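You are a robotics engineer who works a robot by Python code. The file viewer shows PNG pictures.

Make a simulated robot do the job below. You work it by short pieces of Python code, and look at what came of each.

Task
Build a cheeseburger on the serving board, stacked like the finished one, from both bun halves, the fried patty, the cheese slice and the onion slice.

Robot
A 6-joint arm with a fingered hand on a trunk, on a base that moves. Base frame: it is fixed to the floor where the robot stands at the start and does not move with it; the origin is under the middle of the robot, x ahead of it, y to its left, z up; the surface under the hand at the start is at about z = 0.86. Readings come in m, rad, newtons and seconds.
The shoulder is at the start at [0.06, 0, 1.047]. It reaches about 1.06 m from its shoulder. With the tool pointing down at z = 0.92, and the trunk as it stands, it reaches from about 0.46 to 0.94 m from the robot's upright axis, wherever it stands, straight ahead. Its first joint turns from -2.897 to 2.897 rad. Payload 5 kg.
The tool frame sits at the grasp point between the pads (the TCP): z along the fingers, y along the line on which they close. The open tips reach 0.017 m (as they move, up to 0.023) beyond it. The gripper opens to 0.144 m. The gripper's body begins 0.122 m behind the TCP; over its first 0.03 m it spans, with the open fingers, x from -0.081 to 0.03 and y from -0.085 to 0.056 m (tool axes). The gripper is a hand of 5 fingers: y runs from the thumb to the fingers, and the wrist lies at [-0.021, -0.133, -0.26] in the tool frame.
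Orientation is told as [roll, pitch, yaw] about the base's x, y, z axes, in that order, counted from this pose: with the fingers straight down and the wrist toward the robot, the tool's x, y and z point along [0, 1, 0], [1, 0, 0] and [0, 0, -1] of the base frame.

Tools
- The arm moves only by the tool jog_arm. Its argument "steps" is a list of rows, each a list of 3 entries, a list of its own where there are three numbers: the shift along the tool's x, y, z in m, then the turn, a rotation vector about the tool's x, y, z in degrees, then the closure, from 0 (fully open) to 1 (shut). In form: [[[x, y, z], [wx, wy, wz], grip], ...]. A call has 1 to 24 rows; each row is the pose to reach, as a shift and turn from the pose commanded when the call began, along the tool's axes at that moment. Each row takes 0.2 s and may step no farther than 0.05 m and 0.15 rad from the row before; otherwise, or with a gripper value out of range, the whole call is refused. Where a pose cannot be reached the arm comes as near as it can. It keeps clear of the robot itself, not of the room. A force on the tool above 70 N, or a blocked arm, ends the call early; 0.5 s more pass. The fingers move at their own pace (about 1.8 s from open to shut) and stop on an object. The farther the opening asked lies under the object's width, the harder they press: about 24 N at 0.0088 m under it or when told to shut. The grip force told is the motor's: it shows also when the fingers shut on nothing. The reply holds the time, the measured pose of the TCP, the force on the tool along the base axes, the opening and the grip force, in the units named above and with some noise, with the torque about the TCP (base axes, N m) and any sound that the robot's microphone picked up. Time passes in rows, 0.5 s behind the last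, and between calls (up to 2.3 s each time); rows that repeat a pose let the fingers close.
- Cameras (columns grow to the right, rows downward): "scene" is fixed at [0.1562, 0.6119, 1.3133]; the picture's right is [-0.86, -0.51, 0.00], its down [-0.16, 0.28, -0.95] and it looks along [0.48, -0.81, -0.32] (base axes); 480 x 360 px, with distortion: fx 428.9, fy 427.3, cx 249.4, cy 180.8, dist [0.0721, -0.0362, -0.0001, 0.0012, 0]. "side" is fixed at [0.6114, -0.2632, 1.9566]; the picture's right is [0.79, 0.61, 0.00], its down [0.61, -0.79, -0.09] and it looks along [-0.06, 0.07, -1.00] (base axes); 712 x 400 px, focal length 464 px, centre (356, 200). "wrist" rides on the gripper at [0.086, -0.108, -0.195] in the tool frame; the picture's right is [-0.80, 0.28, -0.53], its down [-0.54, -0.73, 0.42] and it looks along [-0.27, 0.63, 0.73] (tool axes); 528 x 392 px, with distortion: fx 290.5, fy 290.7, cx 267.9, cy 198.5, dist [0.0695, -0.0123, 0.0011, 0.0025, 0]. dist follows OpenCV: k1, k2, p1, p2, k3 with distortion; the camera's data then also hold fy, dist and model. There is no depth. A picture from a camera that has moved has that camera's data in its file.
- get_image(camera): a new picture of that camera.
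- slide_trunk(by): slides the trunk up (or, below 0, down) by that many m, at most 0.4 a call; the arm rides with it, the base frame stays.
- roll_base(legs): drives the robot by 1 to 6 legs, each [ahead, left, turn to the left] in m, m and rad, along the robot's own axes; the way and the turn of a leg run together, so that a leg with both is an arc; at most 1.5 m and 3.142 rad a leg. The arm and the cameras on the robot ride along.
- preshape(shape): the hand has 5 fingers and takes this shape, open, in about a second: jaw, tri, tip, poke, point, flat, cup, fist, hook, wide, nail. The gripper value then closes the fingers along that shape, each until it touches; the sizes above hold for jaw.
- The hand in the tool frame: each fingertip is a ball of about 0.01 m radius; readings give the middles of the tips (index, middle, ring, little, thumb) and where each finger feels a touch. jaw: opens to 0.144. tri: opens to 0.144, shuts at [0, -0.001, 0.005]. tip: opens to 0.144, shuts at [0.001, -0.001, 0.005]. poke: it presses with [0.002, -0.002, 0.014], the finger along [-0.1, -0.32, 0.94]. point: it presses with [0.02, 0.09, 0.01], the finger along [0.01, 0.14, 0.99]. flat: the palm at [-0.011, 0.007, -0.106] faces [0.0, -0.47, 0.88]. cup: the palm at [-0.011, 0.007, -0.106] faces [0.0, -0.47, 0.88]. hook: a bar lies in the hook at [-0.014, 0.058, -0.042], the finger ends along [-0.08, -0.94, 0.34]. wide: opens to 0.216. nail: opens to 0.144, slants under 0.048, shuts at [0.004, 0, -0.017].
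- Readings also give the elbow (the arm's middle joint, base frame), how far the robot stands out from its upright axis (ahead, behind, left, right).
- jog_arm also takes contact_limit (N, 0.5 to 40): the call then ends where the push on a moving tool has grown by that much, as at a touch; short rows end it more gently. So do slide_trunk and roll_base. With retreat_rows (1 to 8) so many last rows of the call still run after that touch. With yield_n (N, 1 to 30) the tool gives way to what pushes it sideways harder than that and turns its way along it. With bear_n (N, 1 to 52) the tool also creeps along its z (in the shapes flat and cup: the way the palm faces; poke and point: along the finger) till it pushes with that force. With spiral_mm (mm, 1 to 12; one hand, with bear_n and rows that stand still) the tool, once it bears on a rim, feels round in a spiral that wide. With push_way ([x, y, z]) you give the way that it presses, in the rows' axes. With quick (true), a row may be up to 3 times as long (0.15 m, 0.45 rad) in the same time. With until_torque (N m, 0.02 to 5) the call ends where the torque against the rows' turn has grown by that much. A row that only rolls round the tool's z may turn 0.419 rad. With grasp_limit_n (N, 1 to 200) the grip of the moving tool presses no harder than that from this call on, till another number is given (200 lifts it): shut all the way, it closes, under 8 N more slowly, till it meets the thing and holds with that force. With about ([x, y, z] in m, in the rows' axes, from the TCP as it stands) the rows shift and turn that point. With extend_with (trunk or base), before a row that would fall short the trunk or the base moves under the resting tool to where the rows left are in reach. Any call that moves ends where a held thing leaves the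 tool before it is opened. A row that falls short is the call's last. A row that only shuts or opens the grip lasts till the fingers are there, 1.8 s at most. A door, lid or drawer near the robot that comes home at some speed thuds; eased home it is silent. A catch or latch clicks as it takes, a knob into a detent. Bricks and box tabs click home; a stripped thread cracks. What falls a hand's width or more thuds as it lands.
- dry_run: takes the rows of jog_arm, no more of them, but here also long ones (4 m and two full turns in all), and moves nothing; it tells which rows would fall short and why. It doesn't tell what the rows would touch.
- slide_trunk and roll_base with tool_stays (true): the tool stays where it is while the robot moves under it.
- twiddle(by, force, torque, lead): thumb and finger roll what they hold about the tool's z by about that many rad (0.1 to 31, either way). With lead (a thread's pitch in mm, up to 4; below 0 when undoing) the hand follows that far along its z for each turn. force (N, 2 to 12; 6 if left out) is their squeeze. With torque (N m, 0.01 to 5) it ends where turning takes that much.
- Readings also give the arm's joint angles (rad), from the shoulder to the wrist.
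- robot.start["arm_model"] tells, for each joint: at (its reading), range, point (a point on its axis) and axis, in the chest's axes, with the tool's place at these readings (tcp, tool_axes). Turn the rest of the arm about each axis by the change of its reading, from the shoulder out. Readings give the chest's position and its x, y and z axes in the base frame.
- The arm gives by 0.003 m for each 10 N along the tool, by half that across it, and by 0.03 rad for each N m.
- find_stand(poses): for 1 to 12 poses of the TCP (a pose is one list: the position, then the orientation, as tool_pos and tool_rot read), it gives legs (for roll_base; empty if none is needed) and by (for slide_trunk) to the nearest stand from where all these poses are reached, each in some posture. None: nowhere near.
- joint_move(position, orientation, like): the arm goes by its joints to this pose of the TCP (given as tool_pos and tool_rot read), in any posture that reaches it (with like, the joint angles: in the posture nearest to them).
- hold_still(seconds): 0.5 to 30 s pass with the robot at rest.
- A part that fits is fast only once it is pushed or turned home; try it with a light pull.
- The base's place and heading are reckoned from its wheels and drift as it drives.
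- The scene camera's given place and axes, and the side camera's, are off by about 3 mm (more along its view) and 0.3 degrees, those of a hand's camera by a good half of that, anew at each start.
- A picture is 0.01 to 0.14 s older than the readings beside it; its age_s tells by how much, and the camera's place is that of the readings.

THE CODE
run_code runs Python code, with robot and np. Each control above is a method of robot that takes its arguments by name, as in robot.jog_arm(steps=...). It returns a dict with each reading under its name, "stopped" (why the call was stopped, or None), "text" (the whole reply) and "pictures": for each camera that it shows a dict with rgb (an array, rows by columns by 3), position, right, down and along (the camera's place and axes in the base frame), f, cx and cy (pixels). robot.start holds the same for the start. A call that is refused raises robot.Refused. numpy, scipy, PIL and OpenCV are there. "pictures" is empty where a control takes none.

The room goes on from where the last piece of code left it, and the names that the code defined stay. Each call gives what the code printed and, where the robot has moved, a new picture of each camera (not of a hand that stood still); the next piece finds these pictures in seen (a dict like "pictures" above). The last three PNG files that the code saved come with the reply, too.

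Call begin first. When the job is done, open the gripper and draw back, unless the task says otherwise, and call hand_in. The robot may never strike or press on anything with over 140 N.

Request:
begin()

```text
The code runs in /workdir/runs/start0.
time_s: 0.0
tool_pos: [0.3557, -0.3607, 1.0897]
tool_rot: [0.001, 0.0, -0.001]
contact_force: [0.0, -0.6, -0.1]
torque: [0.02, 0.02, 0.01]
gripper_width: 0.1436
finger_force: 0.0
shape: jaw
fingertips: [[0.0083, 0.0809, 0.0052], [-0.015, 0.0821, 0.006], [-0.0395, 0.0827, -0.0006], [-0.0613, 0.0794, -0.026], [-0.0002, -0.0829, 0.0023]]
joint angles: [1.168, -0.096, 0.0, 1.89, 0.267, 1.36, -1.766]
elbow: [0.0633, -0.0044, 1.4017]
trunk travel left (down, up): [-0.456, 0.134]
robot x, y, heading: [-0.0024, 0.0011, 0.004]
stands out: [0.463, 0.319, 0.319, 0.449]
chest position: [-0.0004, -0.0007, 1.0464]
chest axes: [[1.0, 0.0, -0.0001], [0.0, 1.0, 0.0005], [0.0001, -0.0005, 1.0]]
at 0 s; pictures: scene, wrist, side
```

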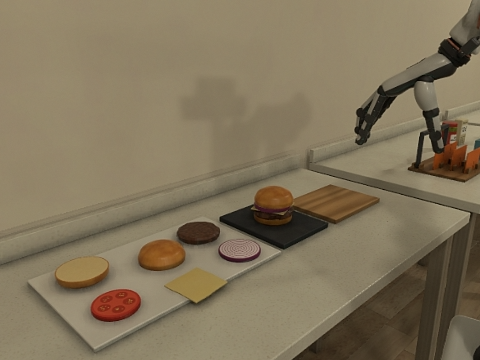

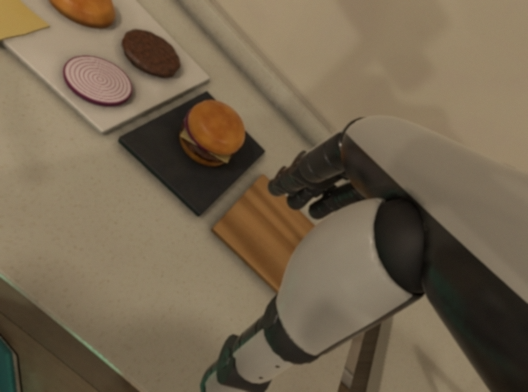

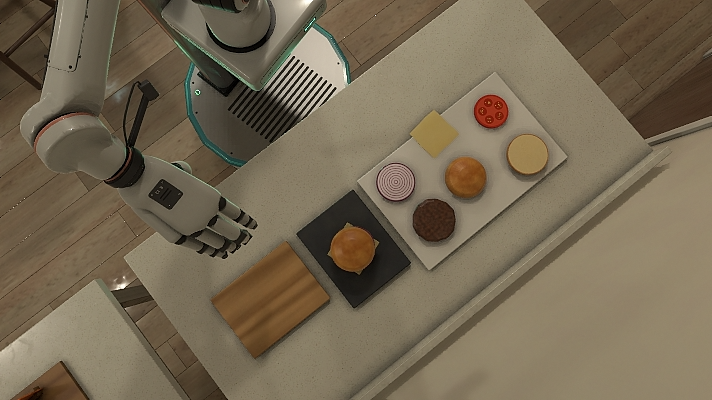

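```python
import cv2, json
from PIL import Image
st=robot.start
print(st.keys())
print(st['text'])
print(st['arm_model'])
P=st['pictures']
for k,v in P.items():
    print(k,{a:b for a,b in v.items() if a!='rgb'})
def crop(img,x0,y0,x1,y1,s,name):
    c=img[y0:y1,x0:x1]
    c=cv2.resize(c,None,fx=s,fy=s,interpolation=cv2.INTER_CUBIC)
    Image.fromarray(c).save(name)
crop(P['scene']['rgb'],215,165,345,255,8,'a.png')
crop(P['side']['rgb'],200,60,580,370,3,'b.png')
crop(P['scene']['rgb'],20,200,290,360,4,'c.png')
```

```text
dict_keys(['stopped', 'text', 'time_s', 'tool_pos', 'tool_rot', 'contact_force', 'torque', 'gripper_width', 'finger_force', 'shape', 'fingertips', 'joint angles', 'elbow', 'trunk travel left (down, up)', 'robot x, y, heading', 'stands out', 'chest position', 'chest axes', 'pictures', 'arm_model'])
time_s: 0.0
tool_pos: [0.3557, -0.3607, 1.0897]
tool_rot: [0.001, 0.0, -0.001]
contact_force: [0.0, -0.6, -0.1]
torque: [0.02, 0.02, 0.01]
gripper_width: 0.1436
finger_force: 0.0
shape: jaw
fingertips: [[0.0083, 0.0809, 0.0052], [-0.015, 0.0821, 0.006], [-0.0395, 0.0827, -0.0006], [-0.0613, 0.0794, -0.026], [-0.0002, -0.0829, 0.0023]]
joint angles: [1.168, -0.096, 0.0, 1.89, 0.267, 1.36, -1.766]
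elbow: [0.0633, -0.0044, 1.4017]
trunk travel left (down, up): [-0.456, 0.134]
robot x, y, heading: [-0.0024, 0.0011, 0.004]
stands out: [0.463, 0.319, 0.319, 0.449]
chest position: [-0.0004, -0.0007, 1.0464]
chest axes: [[1.0, 0.0, -0.0001], [0.0, 1.0, 0.0005], [0.0001, -0.0005, 1.0]]
{'at': [1.16815, -0.09547, 0.0, 1.89037, 0.26686, 1.35926, -1.7654], 'range': [[-2.86234, 2.86234], [-1.46608, 2.05949], [0.0, 0.0], [0.03491, 2.56563], [-2.86234, 2.86234], [-2.86234, 2.86234], [-3.00197, 3.00197]], 'point': [[0.0599, 0.0004, -0.1714], [0.0599, 0.0005, 0.0002], [0.0559, 0.0098, 0.1059], [0.0619, -0.0042, 0.3561], [0.1155, -0.13, 0.3652], [0.2221, -0.3802, 0.3033], [0.2642, -0.3803, 0.2474]], 'axis': [[0.0001, -0.0005, -1.0], [0.92, 0.3919, -0.0001], [0.0, 0.0, 0.0], [0.92, 0.3919, -0.0001], [0.3821, -0.8971, -0.2217], [0.9794, -0.168, 0.1117], [0.6017, -0.0007, -0.7988]], 'slides': [False, False, False, False, False, False, False], 'tcp': [0.3554, -0.3591, 0.0431], 'tool_axes': [[0.0005, 1.0, -0.0005], [1.0, -0.0005, -0.0002], [-0.0002, -0.0005, -1.0]]}
scene {'position': array([0.1562, 0.6119, 1.3133]), 'right': array([-0.86  , -0.5102,  0.    ]), 'down': array([-0.1643,  0.2769, -0.9468]), 'along': array([ 0.4831, -0.8142, -0.322 ]), 'f': 428.9, 'cx': 249.4, 'cy': 180.8, 'fy': 427.3, 'dist': array([ 0.0721, -0.0362, -0.0001,  0.0012,  0.    ]), 'model': 'radial', 'age_s': 0.076}
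wrist {'position': array([ 0.248 , -0.2745,  1.2834]), 'right': array([ 0.2841, -0.7966,  0.5335]), 'down': array([-0.7261, -0.5421, -0.4228]), 'along': array([ 0.6261, -0.2673, -0.7325]), 'f': 290.5, 'cx': 267.9, 'cy': 198.5, 'fy': 290.7, 'dist': array([ 0.0695, -0.0123,  0.0011,  0.0025,  0.    ]), 'model': 'radial', 'age_s': 0.049}
side {'position': array([ 0.6114, -0.2632,  1.9566]), 'right': array([0.7919, 0.6107, 0.    ]), 'down': array([ 0.608 , -0.7884, -0.094 ]), 'along': array([-0.0574,  0.0745, -0.9956]), 'f': 464.5, 'cx': 356.0, 'cy': 200.0, 'age_s': 0.056}
at 0 s; pictures: a.png, b.png, c.png
```

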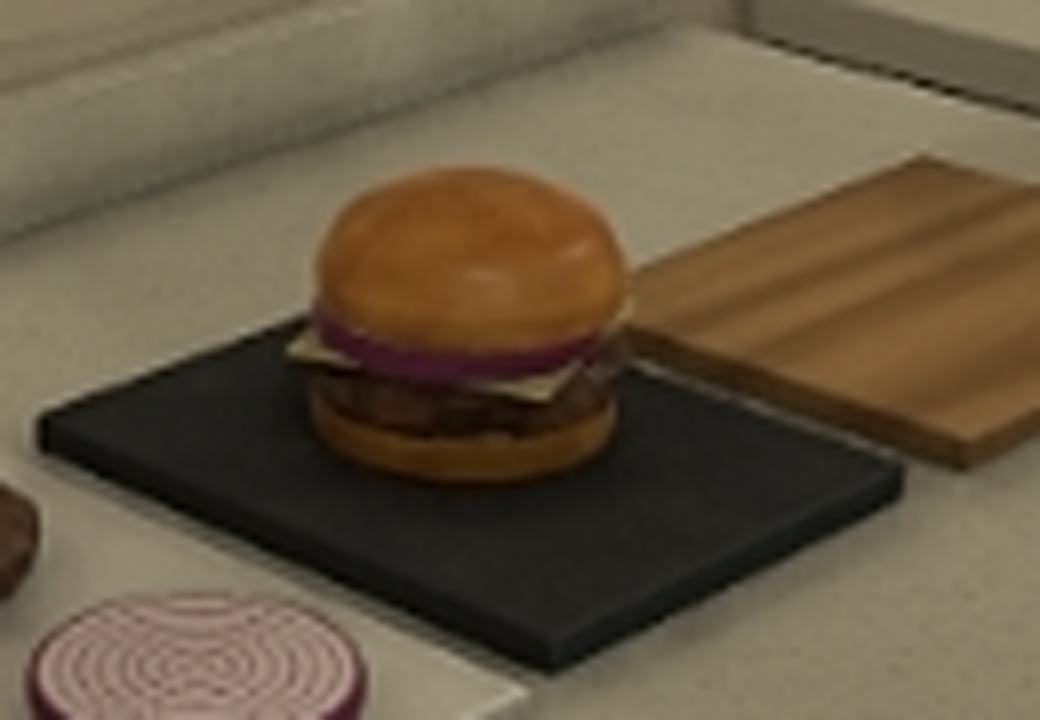

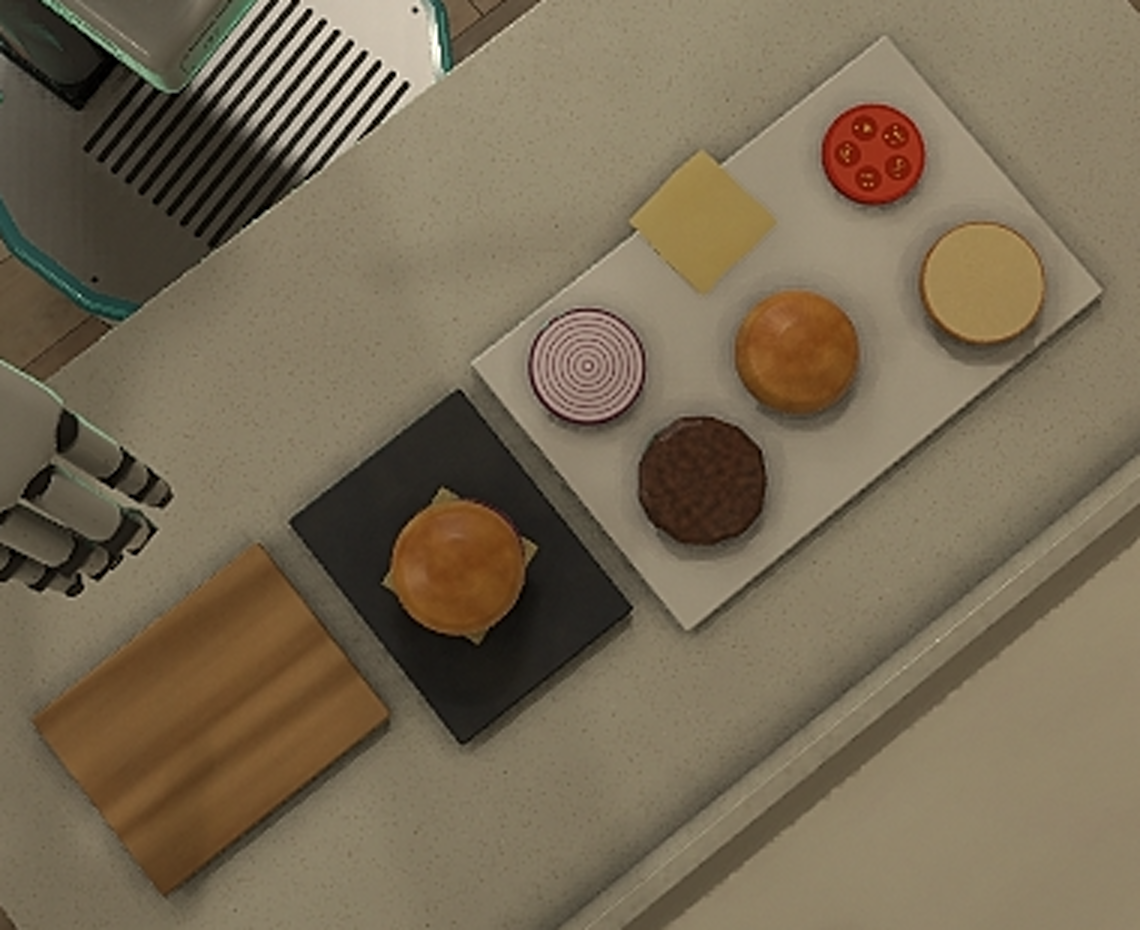

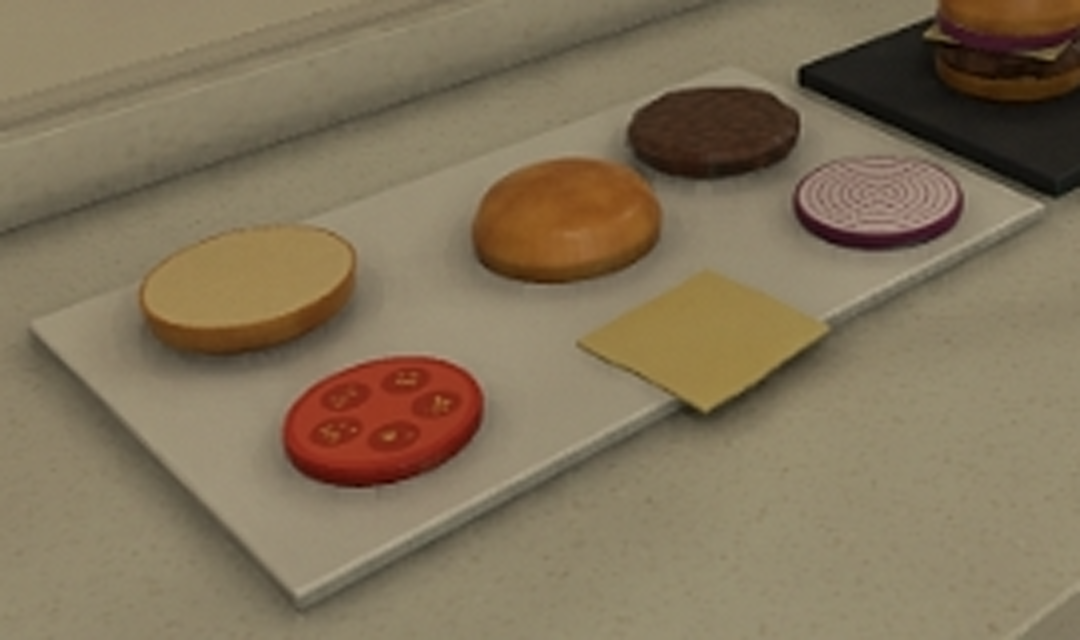

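```python
from scipy.spatial.transform import Rotation as Rot
np.set_printoptions(precision=4,suppress=True)
def ray(cam,u,v):
    fy=cam.get('fy',cam['f'])
    if 'dist' in cam:
        K=np.array([[cam['f'],0,cam['cx']],[0,fy,cam['cy']],[0,0,1.]])
        p=cv2.undistortPoints(np.array([[[u,v]]],float),K,np.array(cam['dist'],float))[0,0]
    else:
        p=[(u-cam['cx'])/cam['f'],(v-cam['cy'])/fy]
    d=np.array(cam['along'])+p[0]*np.array(cam['right'])+p[1]*np.array(cam['down'])
    return np.array(cam['position']),d/np.linalg.norm(d)
def proj(cam,X):
    X=np.atleast_2d(X)-np.array(cam['position'])
    x=X@np.array(cam['right']);y=X@np.array(cam['down']);z=X@np.array(cam['along'])
    x=x/z;y=y/z
    if 'dist' in cam:
        k1,k2,p1,p2,k3=cam['dist'];r2=x*x+y*y
        f=1+k1*r2+k2*r2**2+k3*r2**3
        x,y=x*f+2*p1*x*y+p2*(r2+2*x*x),y*f+p1*(r2+2*y*y)+2*p2*x*y
    return np.c_[cam['f']*x+cam['cx'],cam.get('fy',cam['f'])*y+cam['cy']]
def onz(cam,u,v,z):
    o,d=ray(cam,u,v);return o+d*(z-o[2])/d[2]
def tri(*rs):
    A=np.zeros((3,3));b=np.zeros(3)
    for o,d in rs:
        M=np.eye(3)-np.outer(d,d);A+=M;b+=M@o
    X=np.linalg.solve(A,b)
    return X,[float(np.linalg.norm(np.cross(X-o,d))) for o,d in rs]
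sc,sd,wr=P['scene'],P['side'],P['wrist']
def B(x,y): return (200+(x+.5)/3-.5,60+(y+.5)/3-.5)
def C(x,y): return (20+(x+.5)/4-.5,200+(y+.5)/4-.5)
def A_(x,y): return (215+(x+.5)/8-.5,165+(y+.5)/8-.5)
pts={'tray near left':(B(885,36),C(300,597)),'tray far left':(B(1102,291),C(31,325)),'tray near right':(B(472,362),C(1045,205)),'tray far right':(B(689,629),C(730,66)),
'cheese nl':(B(703,150),C(706,411)),'cheese fl':(B(776,220),C(578,343)),'cheese fr':(B(704,294),C(708,269)),'cheese nr':(B(630,220),C(830,326)),
'onion':(B(587,366),C(879,193)),'tomato':(B(873,153),C(384,412)),'bottom':(B(983,282),C(248,275)),'patty':(B(702,480),C(714,122)),
'slate nl':(B(459,390),A_(553,645)),'slate fl':(B(632,608),A_(40,415)),'slate nr':(B(290,521),A_(902,463)),'board nl':(B(259,544),A_(964,443)),'board fr':(B(165,893),A_(922,155)),'board nr':(B(34,720),(379,198.5))}
for k,(a,b) in pts.items():
    print(k,*tri(ray(sd,*a),ray(sc,*b)))
```

```text
tray near left [0.6247 0.2709 0.8673] [0.0012096600895290062, 0.0012096600895293134]
tray far left [0.883  0.2069 0.8681] [0.0010018971069016896, 0.001001897106901608]
tray near right [ 0.523  -0.1427  0.8673] [0.0011846944708756389, 0.0011846944708755246]
tray far right [ 0.7827 -0.2054  0.8685] [0.000689810200141814, 0.0006898102001418722]
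cheese nl [0.5645 0.1048 0.8691] [0.0006778125367112831, 0.0006778125367112298]
cheese fl [0.6451 0.0945 0.8714] [0.0016237092239174786, 0.0016237092239173195]
cheese fr [0.6348 0.0113 0.8716] [0.0006994980644232026, 0.0006994980644229404]
cheese nr [0.5531 0.0234 0.8713] [0.0011036842316981264, 0.0011036842316980771]
onion [ 0.597  -0.0914  0.8777] [0.0013954920406849811, 0.0013954920406850668]
tomato [0.6738 0.1833 0.8774] [0.0018652813104719393, 0.0018652813104720633]
bottom [0.8012 0.1479 0.8884] [0.0016858478442331464, 0.0016858478442332392]
patty [ 0.7207 -0.1086  0.8829] [0.0013075186958398522, 0.001307518695839856]
slate nl [ 0.5284 -0.1668  0.8689] [0.0009677764843048863, 0.0009677764843049919]
slate fl [ 0.7377 -0.2196  0.8722] [0.0007346835376788565, 0.0007346835376786986]
slate nr [ 0.4876 -0.3282  0.8713] [0.001382913998043135, 0.0013829139980432593]
board nl [ 0.4788 -0.3573  0.869 ] [0.0007413864090636794, 0.0007413864090638106]
board fr [ 0.5866 -0.6068  0.8718] [0.0008420155545308453, 0.0008420155545307009]
board nr [ 0.4253 -0.5688  0.8677] [0.0006386185213682121, 0.0006386185213680721]
at 0 s; pictures: none, as the robot has not moved
```

```python
R0=np.array([[0,1,0],[1,0,0],[0,0,-1.]]).T
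def RM(rpy): return Rot.from_euler('xyz',rpy).as_matrix()@R0
def RPY(R): return Rot.from_matrix(R@R0.T).as_euler('xyz')
def Rd(r,p,y): return RM(np.radians([r,p,y]))
S={'p':np.array(st['tool_pos']),'R':RM(st['tool_rot']),'g':0.0,'last':st}
def brief(r):
    print('t',r.get('time_s'),'pos',r['tool_pos'],'rpy',np.round(np.degrees(r['tool_rot']),1),'F',r['contact_force'],'w',r['gripper_width'],'ff',r['finger_force'],'stop',r['stopped'])
def sync(r):
    S['p']=np.array(r['tool_pos']);S['R']=RM(r['tool_rot']);S['last']=r
def mkrows(poses):
    return [[list(map(float,S['R'].T@(p-S['p']))),list(map(float,Rot.from_matrix(S['R'].T@R).as_rotvec(degrees=True))),float(g)] for p,R,g in poses]
def interp(p0,Ra,g0,p1,Rb,g1,step=0.03,rstep=0.1,n=None):
    rv=Rot.from_matrix(Ra.T@Rb).as_rotvec()
    if n is None: n=max(1,int(np.ceil(np.linalg.norm(p1-p0)/step)),int(np.ceil(np.linalg.norm(rv)/rstep)))
    return [(p0+(p1-p0)*i/n,Ra@Rot.from_rotvec(rv*i/n).as_matrix(),g0+(g1-g0)*i/n) for i in range(1,n+1)]
def run(poses,quiet=False,**kw):
    r=None
    for i in range(0,len(poses),24):
        ch=poses[i:i+24]
        r=robot.jog_arm(steps=mkrows(ch),**kw)
        S['last']=r;S['g']=ch[-1][2]
        err=np.linalg.norm(np.array(r['tool_pos'])-ch[-1][0])
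        if r['stopped'] or err>0.006 or 'bear_n' in kw or 'yield_n' in kw:
            sync(r)
            if r['stopped'] or err>0.006:
                print('!! stopped/err',r['stopped'],round(err,4));break
        else:
            S['p'],S['R']=ch[-1][0].copy(),ch[-1][1].copy()
    if not quiet: brief(r)
    return r
def go(p=None,R=None,g=None,step=0.03,rstep=0.1,n=None,hold=0,**kw):
    p=S['p'] if p is None else np.array(p,float);R=S['R'] if R is None else R;g=S['g'] if g is None else g
    ps=interp(S['p'],S['R'],S['g'],p,R,g,step,rstep,n)
    return run(ps+[ps[-1]]*hold,**kw)
def dry(poses):
    r=robot.dry_run(steps=mkrows([(np.array(p,float),R,0) for p,R in poses]));print(r['text']);return r
for nm,p in [('bottom',[0.801,0.148,0.885]),('patty',[0.721,-0.109,0.885]),('cheese',[0.6,0.058,0.885]),('onion',[0.597,-0.091,0.885]),('board',[0.533,-0.482,0.885])]:
    for yaw in (-45,-14,20):
        print(nm,yaw,end=' ');dry([(np.array(p)+[0,0,.15],Rd(0,0,yaw)),(p,Rd(0,0,yaw))])
```

```text
bottom -45 every row is in reach
fingertips at the last pose, as now bent (base frame): [[0.864, 0.098, 0.879], [0.847, 0.08, 0.878], [0.832, 0.063, 0.884], [0.814, 0.049, 0.91], [0.742, 0.208, 0.881]]
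bottom -14 every row is in reach
fingertips at the last pose, as now bent (base frame): [[0.881, 0.138, 0.879], [0.876, 0.114, 0.878], [0.872, 0.091, 0.884], [0.863, 0.071, 0.91], [0.72, 0.169, 0.881]]
bottom 20 every row is in reach
fingertips at the last pose, as now bent (base frame): [[0.873, 0.185, 0.879], [0.883, 0.162, 0.878], [0.892, 0.141, 0.884], [0.897, 0.119, 0.91], [0.722, 0.121, 0.881]]
patty -45 every row is in reach
fingertips at the last pose, as now bent (base frame): [[0.784, -0.159, 0.879], [0.767, -0.177, 0.878], [0.752, -0.194, 0.884], [0.734, -0.208, 0.91], [0.662, -0.049, 0.881]]
patty -14 every row is in reach
fingertips at the last pose, as now bent (base frame): [[0.801, -0.119, 0.879], [0.796, -0.143, 0.878], [0.792, -0.166, 0.884], [0.783, -0.186, 0.91], [0.64, -0.088, 0.881]]
patty 20 every row is in reach
fingertips at the last pose, as now bent (base frame): [[0.794, -0.072, 0.879], [0.803, -0.095, 0.878], [0.812, -0.116, 0.884], [0.817, -0.138, 0.91], [0.643, -0.136, 0.881]]
cheese -45 every row is in reach
fingertips at the last pose, as now bent (base frame): [[0.663, 0.008, 0.879], [0.646, -0.01, 0.878], [0.631, -0.027, 0.884], [0.613, -0.041, 0.91], [0.541, 0.118, 0.881]]
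cheese -14 every row is in reach
fingertips at the last pose, as now bent (base frame): [[0.68, 0.048, 0.879], [0.675, 0.024, 0.878], [0.671, 0.001, 0.884], [0.662, -0.02, 0.91], [0.519, 0.079, 0.881]]
cheese 20 every row is in reach
fingertips at the last pose, as now bent (base frame): [[0.673, 0.095, 0.879], [0.682, 0.072, 0.878], [0.691, 0.051, 0.884], [0.696, 0.029, 0.91], [0.522, 0.031, 0.881]]
onion -45 every row is in reach
fingertips at the last pose, as now bent (base frame): [[0.66, -0.141, 0.879], [0.643, -0.159, 0.878], [0.628, -0.176, 0.884], [0.61, -0.19, 0.91], [0.538, -0.031, 0.881]]
onion -14 every row is in reach
fingertips at the last pose, as now bent (base frame): [[0.677, -0.101, 0.879], [0.672, -0.125, 0.878], [0.668, -0.148, 0.884], [0.659, -0.169, 0.91], [0.516, -0.07, 0.881]]
onion 20 every row is in reach
fingertips at the last pose, as now bent (base frame): [[0.67, -0.054, 0.879], [0.679, -0.077, 0.878], [0.688, -0.098, 0.884], [0.693, -0.12, 0.91], [0.519, -0.118, 0.881]]
board -45 every row is in reach
fingertips at the last pose, as now bent (base frame): [[0.596, -0.532, 0.88], [0.579, -0.55, 0.879], [0.564, -0.567, 0.885], [0.546, -0.581, 0.911], [0.474, -0.422, 0.882]]
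board -14 every row is in reach
fingertips at the last pose, as now bent (base frame): [[0.614, -0.492, 0.88], [0.608, -0.516, 0.879], [0.604, -0.539, 0.885], [0.596, -0.559, 0.911], [0.452, -0.461, 0.882]]
board 20 every row is in reach
fingertips at the last pose, as now bent (base frame): [[0.606, -0.445, 0.88], [0.615, -0.468, 0.879], [0.624, -0.489, 0.885], [0.629, -0.511, 0.911], [0.455, -0.509, 0.882]]
at 0 s; pictures: scene, wrist, side
```

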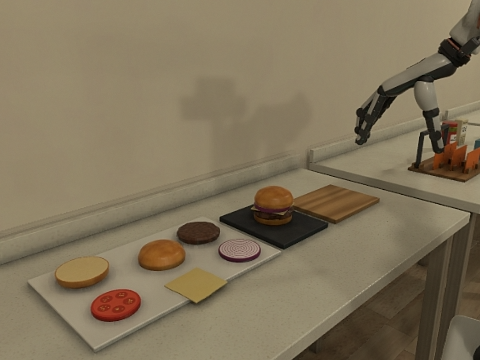

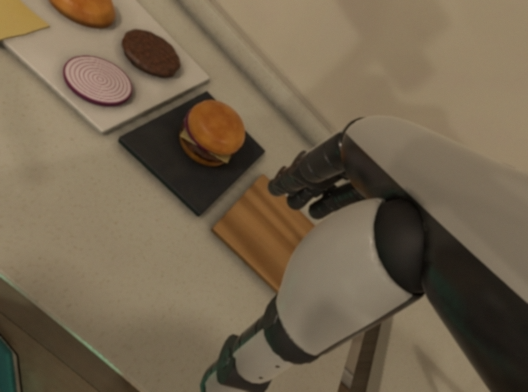

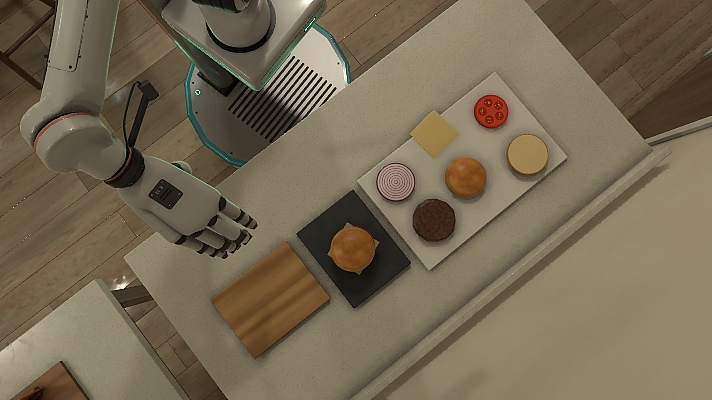

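```python
import time
TIPS={}
for shp in ['jaw','tri','tip','nail']:
    r=robot.preshape(shape=shp);S['g']=0
    TIPS[shp]=[]
    print(shp)
    for g in [0,0.2,0.3,0.4,0.5,0.6,0.7,0.8,0.9,1.0]:
        r=go(g=g,n=1,hold=1,quiet=True)
        TIPS[shp].append((g,r['gripper_width'],np.array(r['fingertips'])))
        print(g,r['gripper_width'],np.round(np.array(r['fingertips'])*1000).astype(int).tolist())
    go(g=0,n=1,hold=1,quiet=True)
print(r['text'])
r=robot.preshape(shape='jaw')
```

```text
jaw
0 0.1436 [[8, 81, 5], [-15, 82, 6], [-40, 83, -1], [-61, 79, -26], [0, -83, 2]]
0.2 0.1151 [[10, 67, 6], [-16, 68, 5], [-39, 69, 0], [-62, 68, -21], [0, -68, 4]]
0.3 0.1013 [[8, 62, 6], [-15, 62, 6], [-38, 61, 0], [-61, 64, -19], [0, -60, 4]]
0.4 0.0867 [[8, 55, 5], [-16, 54, 6], [-39, 54, 0], [-60, 56, -17], [0, -54, 4]]
0.5 0.0718 [[8, 46, 6], [-16, 47, 6], [-39, 48, 0], [-60, 50, -17], [0, -48, 4]]
0.6 0.0571 [[8, 38, 5], [-15, 39, 6], [-40, 40, 0], [-60, 43, -17], [0, -38, 5]]
0.7 0.0416 [[9, 31, 6], [-15, 32, 6], [-39, 32, 0], [-60, 35, -17], [0, -32, 4]]
0.8 0.0285 [[8, 24, 6], [-14, 23, 6], [-39, 27, 0], [-60, 28, -17], [-1, -26, 4]]
0.9 0.013 [[8, 17, 6], [-15, 17, 6], [-39, 17, 0], [-61, 20, -17], [0, -18, 4]]
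1.0 0.0 [[8, 8, 6], [-16, 5, 3], [-39, 7, 0], [-61, 10, -17], [-2, -4, 3]]
tri
0 0.1425 [[12, 82, 5], [-13, 82, 7], [-36, -9, -78], [-51, -12, -86], [0, -83, 3]]
0.2 0.1143 [[12, 60, 8], [-12, 60, 6], [-35, -10, -83], [-51, -11, -92], [0, -58, 7]]
0.3 0.1015 [[12, 61, 6], [-12, 61, 5], [-36, -10, -77], [-52, -12, -88], [0, -62, 4]]
0.4 0.0863 [[13, 52, 7], [-13, 52, 5], [-35, -10, -79], [-52, -12, -88], [0, -54, 4]]
0.5 0.0717 [[12, 46, 5], [-12, 46, 5], [-35, -10, -78], [-51, -12, -89], [1, -47, 4]]
0.6 0.0584 [[12, 39, 6], [-12, 39, 4], [-35, -10, -79], [-52, -12, -88], [1, -40, 4]]
0.7 0.0438 [[12, 32, 6], [-12, 31, 7], [-36, -10, -78], [-52, -12, -86], [0, -33, 4]]
0.8 0.0304 [[12, 24, 4], [-12, 24, 4], [-36, -10, -79], [-52, -12, -88], [0, -24, 4]]
0.9 0.015 [[12, 18, 5], [-12, 17, 5], [-35, -10, -78], [-51, -12, -87], [0, -18, 4]]
1.0 0.0 [[13, 5, 5], [-11, 5, 4], [-35, -10, -83], [-51, -11, -92], [0, -5, 3]]
tip
0 0.1324 [[1, 81, 4], [-12, -5, -67], [-35, -10, -80], [-52, -10, -88], [0, -84, 3]]
0.2 0.1141 [[0, 69, 5], [-12, -5, -67], [-35, -10, -80], [-52, -13, -88], [0, -69, 4]]
0.3 0.102 [[0, 60, 6], [-12, -5, -67], [-35, -10, -78], [-52, -13, -88], [-1, -61, 5]]
0.4 0.0881 [[0, 52, 6], [-12, -5, -67], [-35, -10, -80], [-52, -13, -88], [0, -54, 5]]
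0.5 0.0712 [[0, 46, 5], [-12, -5, -67], [-34, -10, -78], [-52, -12, -86], [0, -47, 3]]
0.6 0.0536 [[0, 38, 6], [-12, -4, -67], [-34, -10, -78], [-51, -12, -88], [0, -40, 5]]
0.7 0.0419 [[0, 32, 6], [-12, -7, -67], [-36, -10, -78], [-52, -12, -88], [0, -33, 5]]
0.8 0.0276 [[1, 23, 6], [-12, -7, -67], [-34, -10, -79], [-52, -12, -88], [1, -25, 4]]
0.9 0.0128 [[2, 9, 4], [-13, -6, -74], [-35, -10, -84], [-51, -12, -92], [1, -11, 2]]
1.0 0.0002 [[3, 7, 6], [-12, -7, -71], [-35, -10, -83], [-51, -11, -91], [0, -8, 4]]
nail
0 0.1313 [[0, 81, 3], [-12, -5, -67], [-35, -9, -79], [-51, -12, -88], [0, -83, 2]]
0.2 0.1169 [[1, 68, 6], [-12, -5, -67], [-35, -9, -79], [-51, -12, -88], [0, -69, 4]]
0.3 0.1008 [[1, 60, 6], [-12, -5, -67], [-35, -10, -78], [-52, -12, -87], [0, -61, 4]]
0.4 0.0856 [[0, 53, 6], [-12, -5, -67], [-35, -10, -78], [-52, -12, -88], [0, -54, 4]]
0.5 0.0715 [[0, 46, 5], [-13, -5, -68], [-34, -9, -79], [-52, -12, -88], [1, -47, 5]]
0.6 0.0555 [[0, 39, -8], [-13, -5, -68], [-34, -9, -79], [-52, -12, -88], [0, -40, -9]]
0.7 0.041 [[2, 31, -16], [-13, -5, -68], [-34, -9, -79], [-50, -12, -88], [3, -33, -18]]
0.8 0.0291 [[4, 25, -16], [-12, -5, -67], [-35, -10, -78], [-53, -12, -87], [3, -26, -18]]
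0.9 0.0144 [[4, 17, -18], [-12, -6, -67], [-35, -10, -79], [-52, -12, -88], [3, -19, -18]]
1.0 0.0 [[6, 6, -16], [-12, -5, -71], [-35, -11, -81], [-51, -10, -91], [4, -10, -19]]
time_s: 65.5
tool_pos: [0.3557, -0.3607, 1.0897]
tool_rot: [0.001, 0.0, -0.001]
contact_force: [-0.2, 0.7, 0.4]
mean force: [0.03, 0.02, 0.02]
torque: [-0.01, -0.03, 0.0]
gripper_width: 0.0
finger_force: 23.8
shape: nail
fingertips: [[0.0062, 0.0059, -0.0164], [-0.0123, -0.0053, -0.0707], [-0.0349, -0.0106, -0.0814], [-0.0514, -0.0105, -0.0909], [0.0036, -0.0095, -0.019]]
joint angles: [1.168, -0.096, 0.0, 1.89, 0.267, 1.36, -1.766]
elbow: [0.0633, -0.0044, 1.4017]
joints allow a turn about the tool's z of: [3.491, -1.047]
trunk travel left (down, up): [-0.456, 0.134]
robot x, y, heading: [-0.0024, 0.0011, 0.004]
stands out: [0.424, 0.319, 0.319, 0.449]
chest position: [-0.0004, -0.0007, 1.0464]
chest axes: [[1.0, 0.0, -0.0001], [0.0, 1.0, 0.0005], [0.0001, -0.0005, 1.0]]
at 72 s; pictures: scene, wrist, side
```

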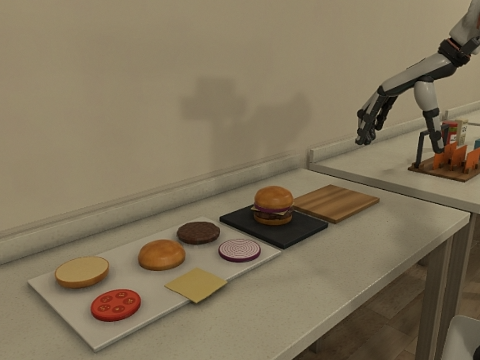

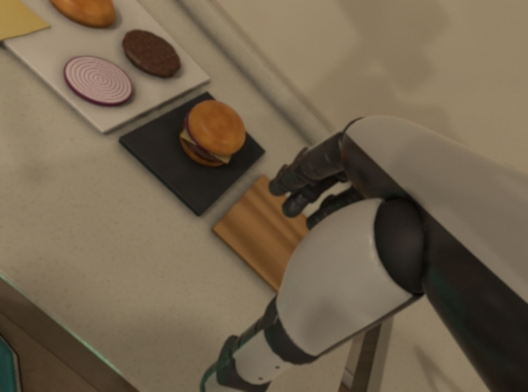

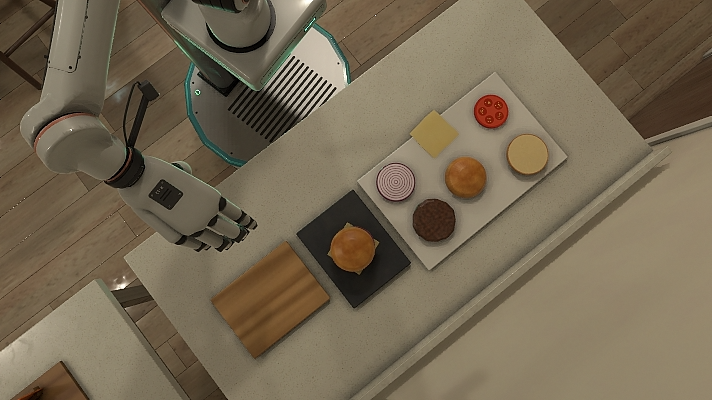

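```python
S['g']=0
go([0.50,-0.36,1.02],Rd(0,0,-14),g=0)
w1=robot.get_image(camera='wrist')['pictures']['wrist']
crop(w1['rgb'],0,0,528,392,2,'a.png')
go([0.55,-0.02,1.02])
go([0.57,0.0,0.95])
w2=robot.get_image(camera='wrist')['pictures']['wrist']
crop(w2['rgb'],0,0,528,392,2,'b.png')
print(S['last']['text'])
```

```text
t 73.7 pos [0.4998, -0.3581, 1.0198] rpy [ -0.1   0.1 -13.9] F [0.1, 0.2, 0.5] w 0.1415 ff 0.1 stop None
t 76.7 pos [0.5487, -0.0179, 1.019] rpy [ -0.5  -0.2 -13.9] F [-0.7, 0.8, 0.3] w 0.1415 ff 0.1 stop None
t 78.3 pos [0.5697, 0.0011, 0.9488] rpy [ -0.2  -0.2 -13.9] F [-0.2, 0.0, 0.1] w 0.1415 ff 0.1 stop None
time_s: 78.3
tool_pos: [0.5697, 0.0011, 0.9488]
tool_rot: [-0.004, -0.003, -0.243]
contact_force: [-0.2, 0.0, 0.1]
torque: [0.01, -0.03, 0.0]
gripper_width: 0.1415
finger_force: 0.1
shape: jaw
fingertips: [[0.0079, 0.0822, 0.0038], [-0.015, 0.0822, 0.0062], [-0.0383, 0.0816, 0.0001], [-0.0605, 0.0758, -0.0251], [0.0002, -0.0829, 0.0032]]
joint angles: [-0.035, -0.079, 0.0, 2.232, -0.565, 0.459, 0.524]
elbow: [0.0704, 0.0031, 1.4027]
joints allow a turn about the tool's z of: [3.665, 0.0]
trunk travel left (down, up): [-0.456, 0.134]
robot x, y, heading: [-0.0024, 0.0011, 0.004]
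stands out: [0.674, 0.319, 0.319, 0.319]
chest position: [0.0001, 0.0011, 1.0464]
chest axes: [[1.0, 0.0, -0.0006], [0.0, 1.0, -0.0004], [0.0006, 0.0004, 1.0]]
at 78 s; pictures: scene, wrist, side, a.png, b.png
```

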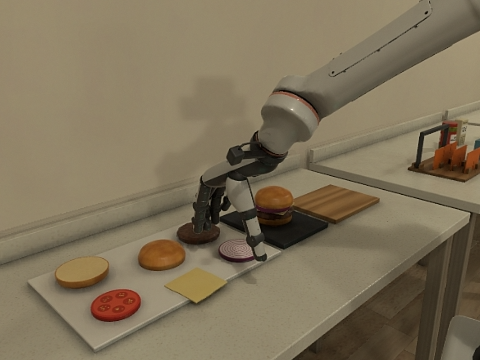

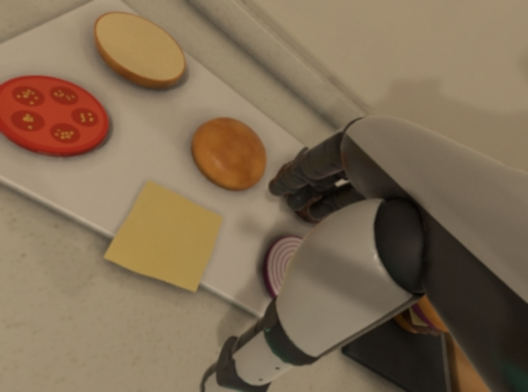

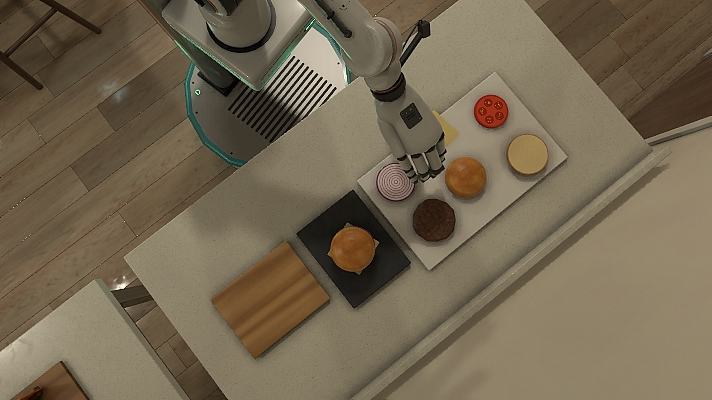

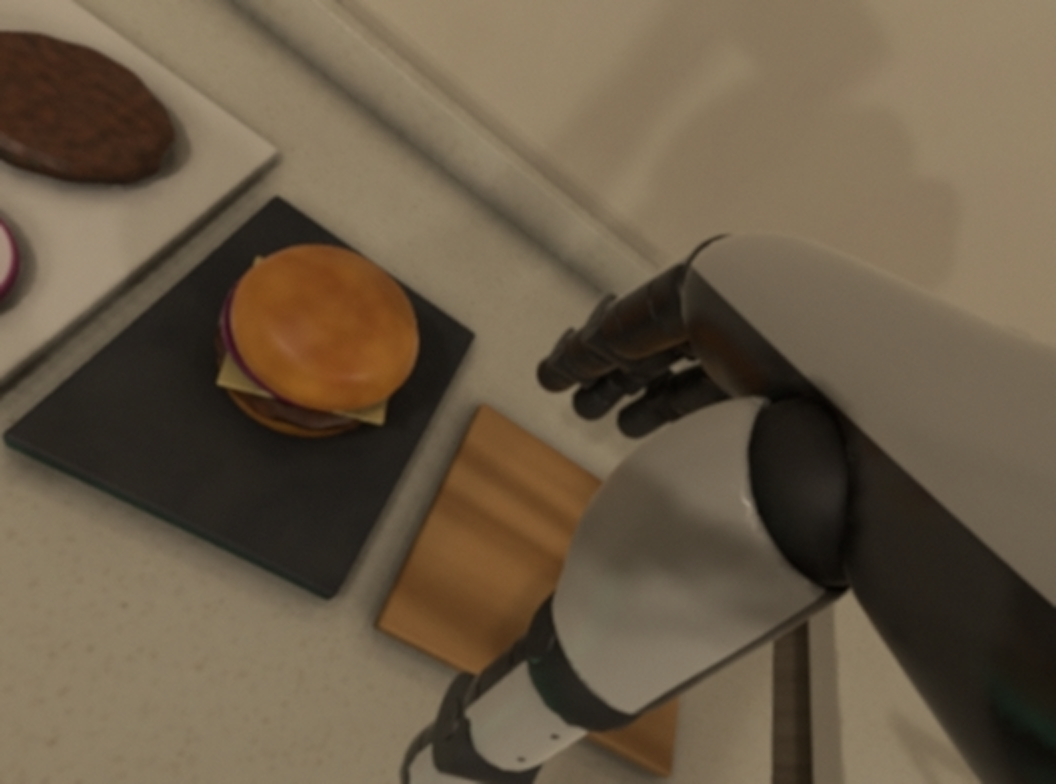

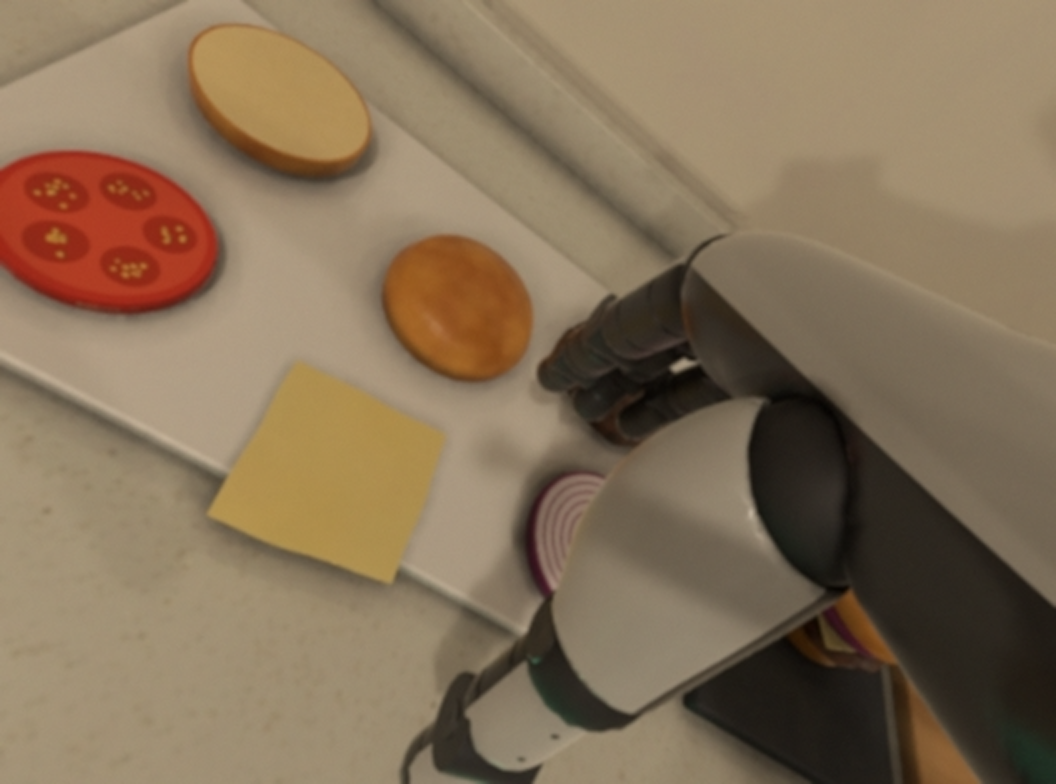

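```python
def circ(c,r,n=60):
    a=np.linspace(0,2*np.pi,n);return np.c_[c[0]+r*np.cos(a),c[1]+r*np.sin(a),np.full(n,c[2])]
def overlay(cam,curves,box,s,name=None,col=(0,255,255)):
    x0,y0,x1,y1=box
    im=cv2.resize(cam['rgb'][y0:y1,x0:x1],None,fx=s,fy=s,interpolation=cv2.INTER_CUBIC).copy()
    for cv_ in curves:
        q=(proj(cam,cv_)-[x0,y0]+.5)*s-.5
        for u,v in q: cv2.circle(im,(int(round(u)),int(round(v))),1,col,-1)
    if name: Image.fromarray(im).save(name)
    return im
def W(x,y,s=2): return ((x+.5)/s-.5,(y+.5)/s-.5)
for k,a,b,c in [('cheese nl',B(703,150),C(706,411),W(208,514)),('cheese fl',B(776,220),C(578,343),W(299,362)),('cheese fr',B(704,294),C(708,269),W(445,434)),('cheese nr',B(630,220),C(830,326),W(391,583))]:
    print(k,*tri(ray(sd,*a),ray(sc,*b),ray(w2,*c)))
print('topbun',onz(sd,*B(797,352),0.882))
O={'bottom':([0.8012,0.1479,0.888],0.047),'patty':([0.7207,-0.1086,0.882],0.049),'onion':([0.597,-0.0914,0.877],0.045),'top':(onz(sd,*B(797,352),0.878),0.0475),'tomato':([0.6738,0.1833,0.877],0.04)}
cs=[circ(*v) for v in O.values()]
overlay(sd,cs,(350,70,575,275),5,'a.png');overlay(sc,cs,(20,200,290,360),4,'b.png');overlay(w2,cs,(0,0,330,320),3,'c.png')
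```

```text
cheese nl [0.5658 0.1058 0.8698] [0.0023993028103413763, 0.0010825840652771124, 0.0034412917754026414]
cheese fl [0.6466 0.0953 0.8731] [0.003549728659166835, 0.0012793519476123518, 0.0040361969331345485]
cheese fr [0.6364 0.0125 0.8727] [0.0028902694135610123, 0.0016024719632143753, 0.0044033262249508955]
cheese nr [0.5546 0.024  0.8714] [0.002758719443666857, 0.0005491123587744837, 0.0033023792329623333]
topbun [0.7186 0.0158 0.882 ]
at 78 s; pictures: a.png, b.png, c.png
```

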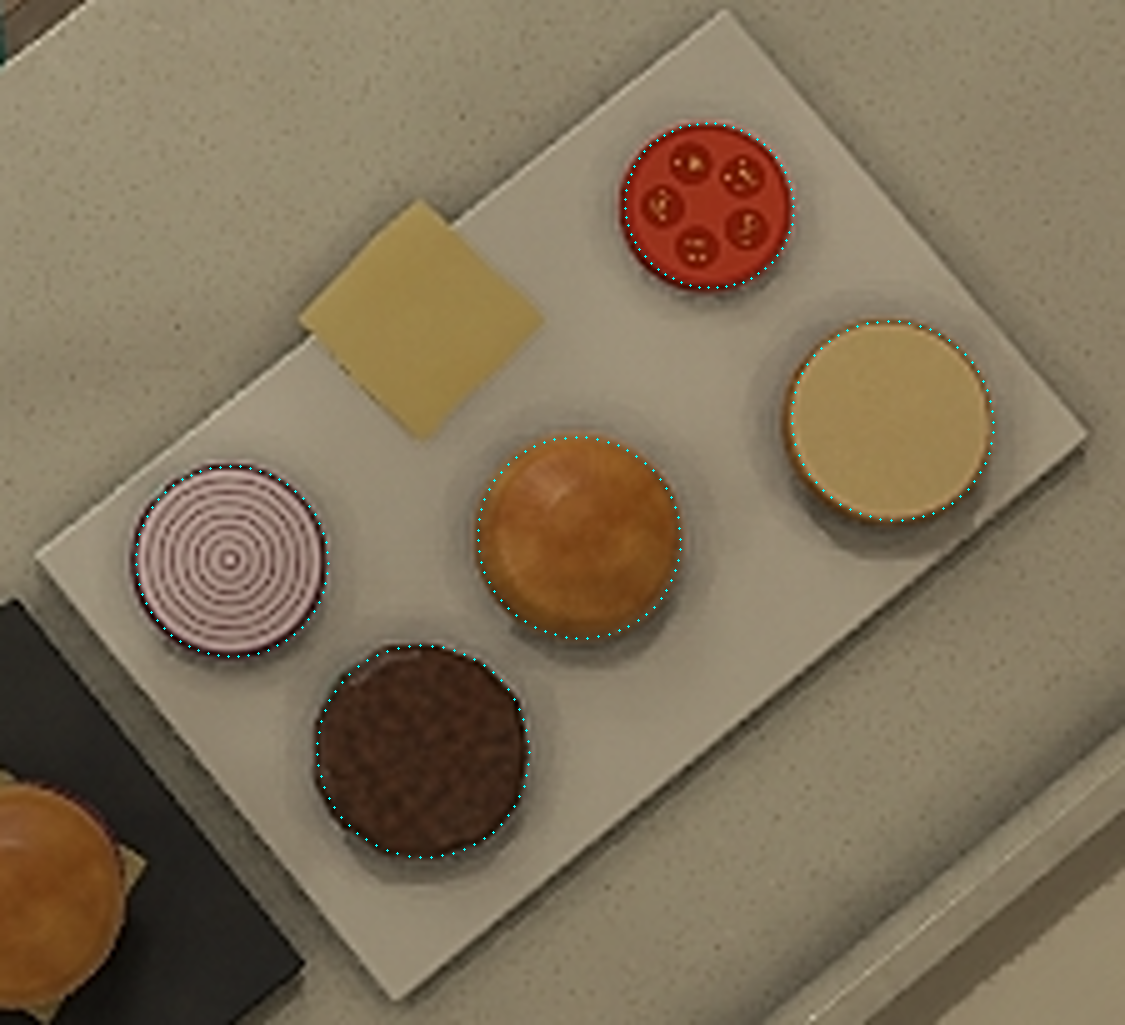

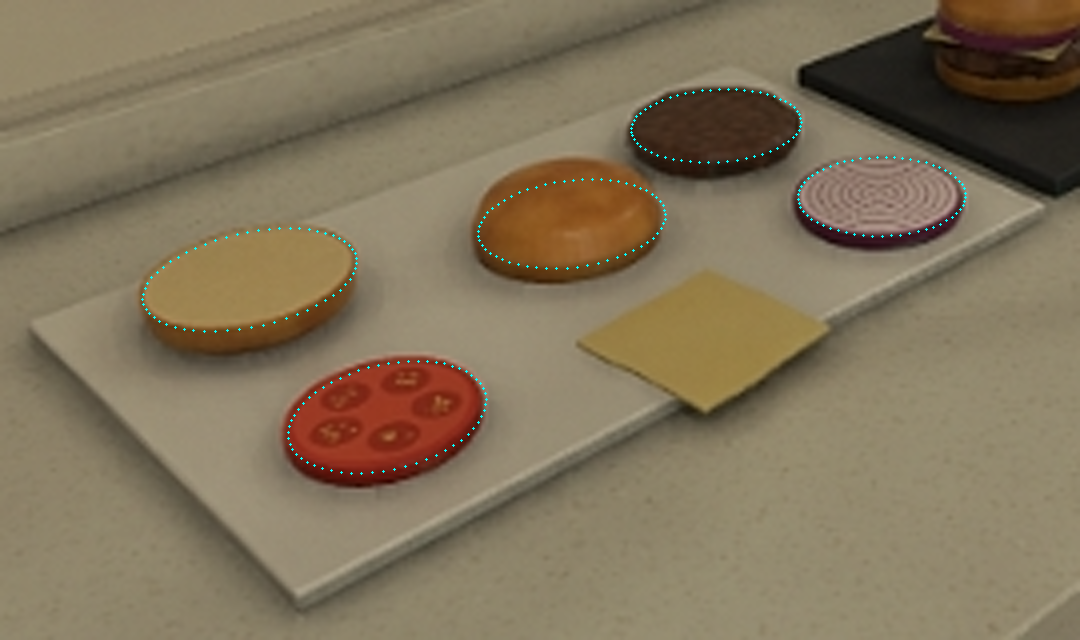

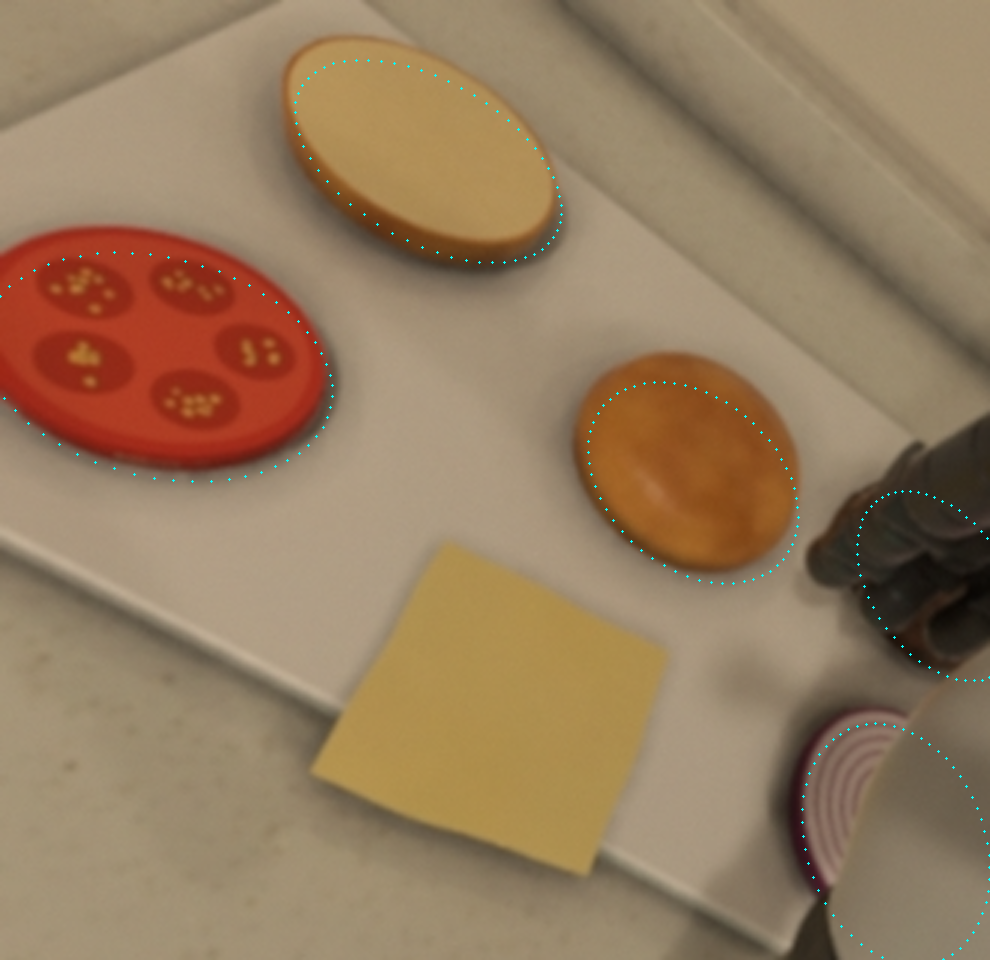

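```python
def wpic():
    robot.hold_still(seconds=0.5)
    r=robot.get_image(camera='wrist');c=r['pictures']['wrist'];return c
go([0.62,0.02,1.02])
go([0.70,0.05,1.0])
w3=wpic();crop(w3['rgb'],0,0,528,392,2,'a.png')
go([0.62,-0.2,1.02])
w4=wpic();crop(w4['rgb'],0,0,528,392,2,'b.png')
go([0.50,-0.58,1.02],Rd(0,0,-25))
w5=wpic();crop(w5['rgb'],0,0,528,392,2,'c.png')
```

```text
t 79.4 pos [0.6189, 0.0209, 1.0196] rpy [ -0.3   0.1 -14. ] F [0.0, 0.5, -0.9] w 0.1415 ff 0.1 stop None
t 80.4 pos [0.7009, 0.0518, 0.9985] rpy [ -0.3   0.2 -14. ] F [-0.5, -0.3, 0.1] w 0.1415 ff 0.1 stop None
t 83.1 pos [0.6188, -0.1985, 1.02] rpy [  0.   -0.1 -13.9] F [0.4, 0.0, -0.2] w 0.1415 ff 0.0 stop None
t 87.4 pos [0.5016, -0.5803, 1.0199] rpy [  0.1   0.2 -24.8] F [0.6, 0.5, -0.3] w 0.1415 ff 0.1 stop None
at 88 s; pictures: scene, wrist, side, a.png, b.png, c.png
```

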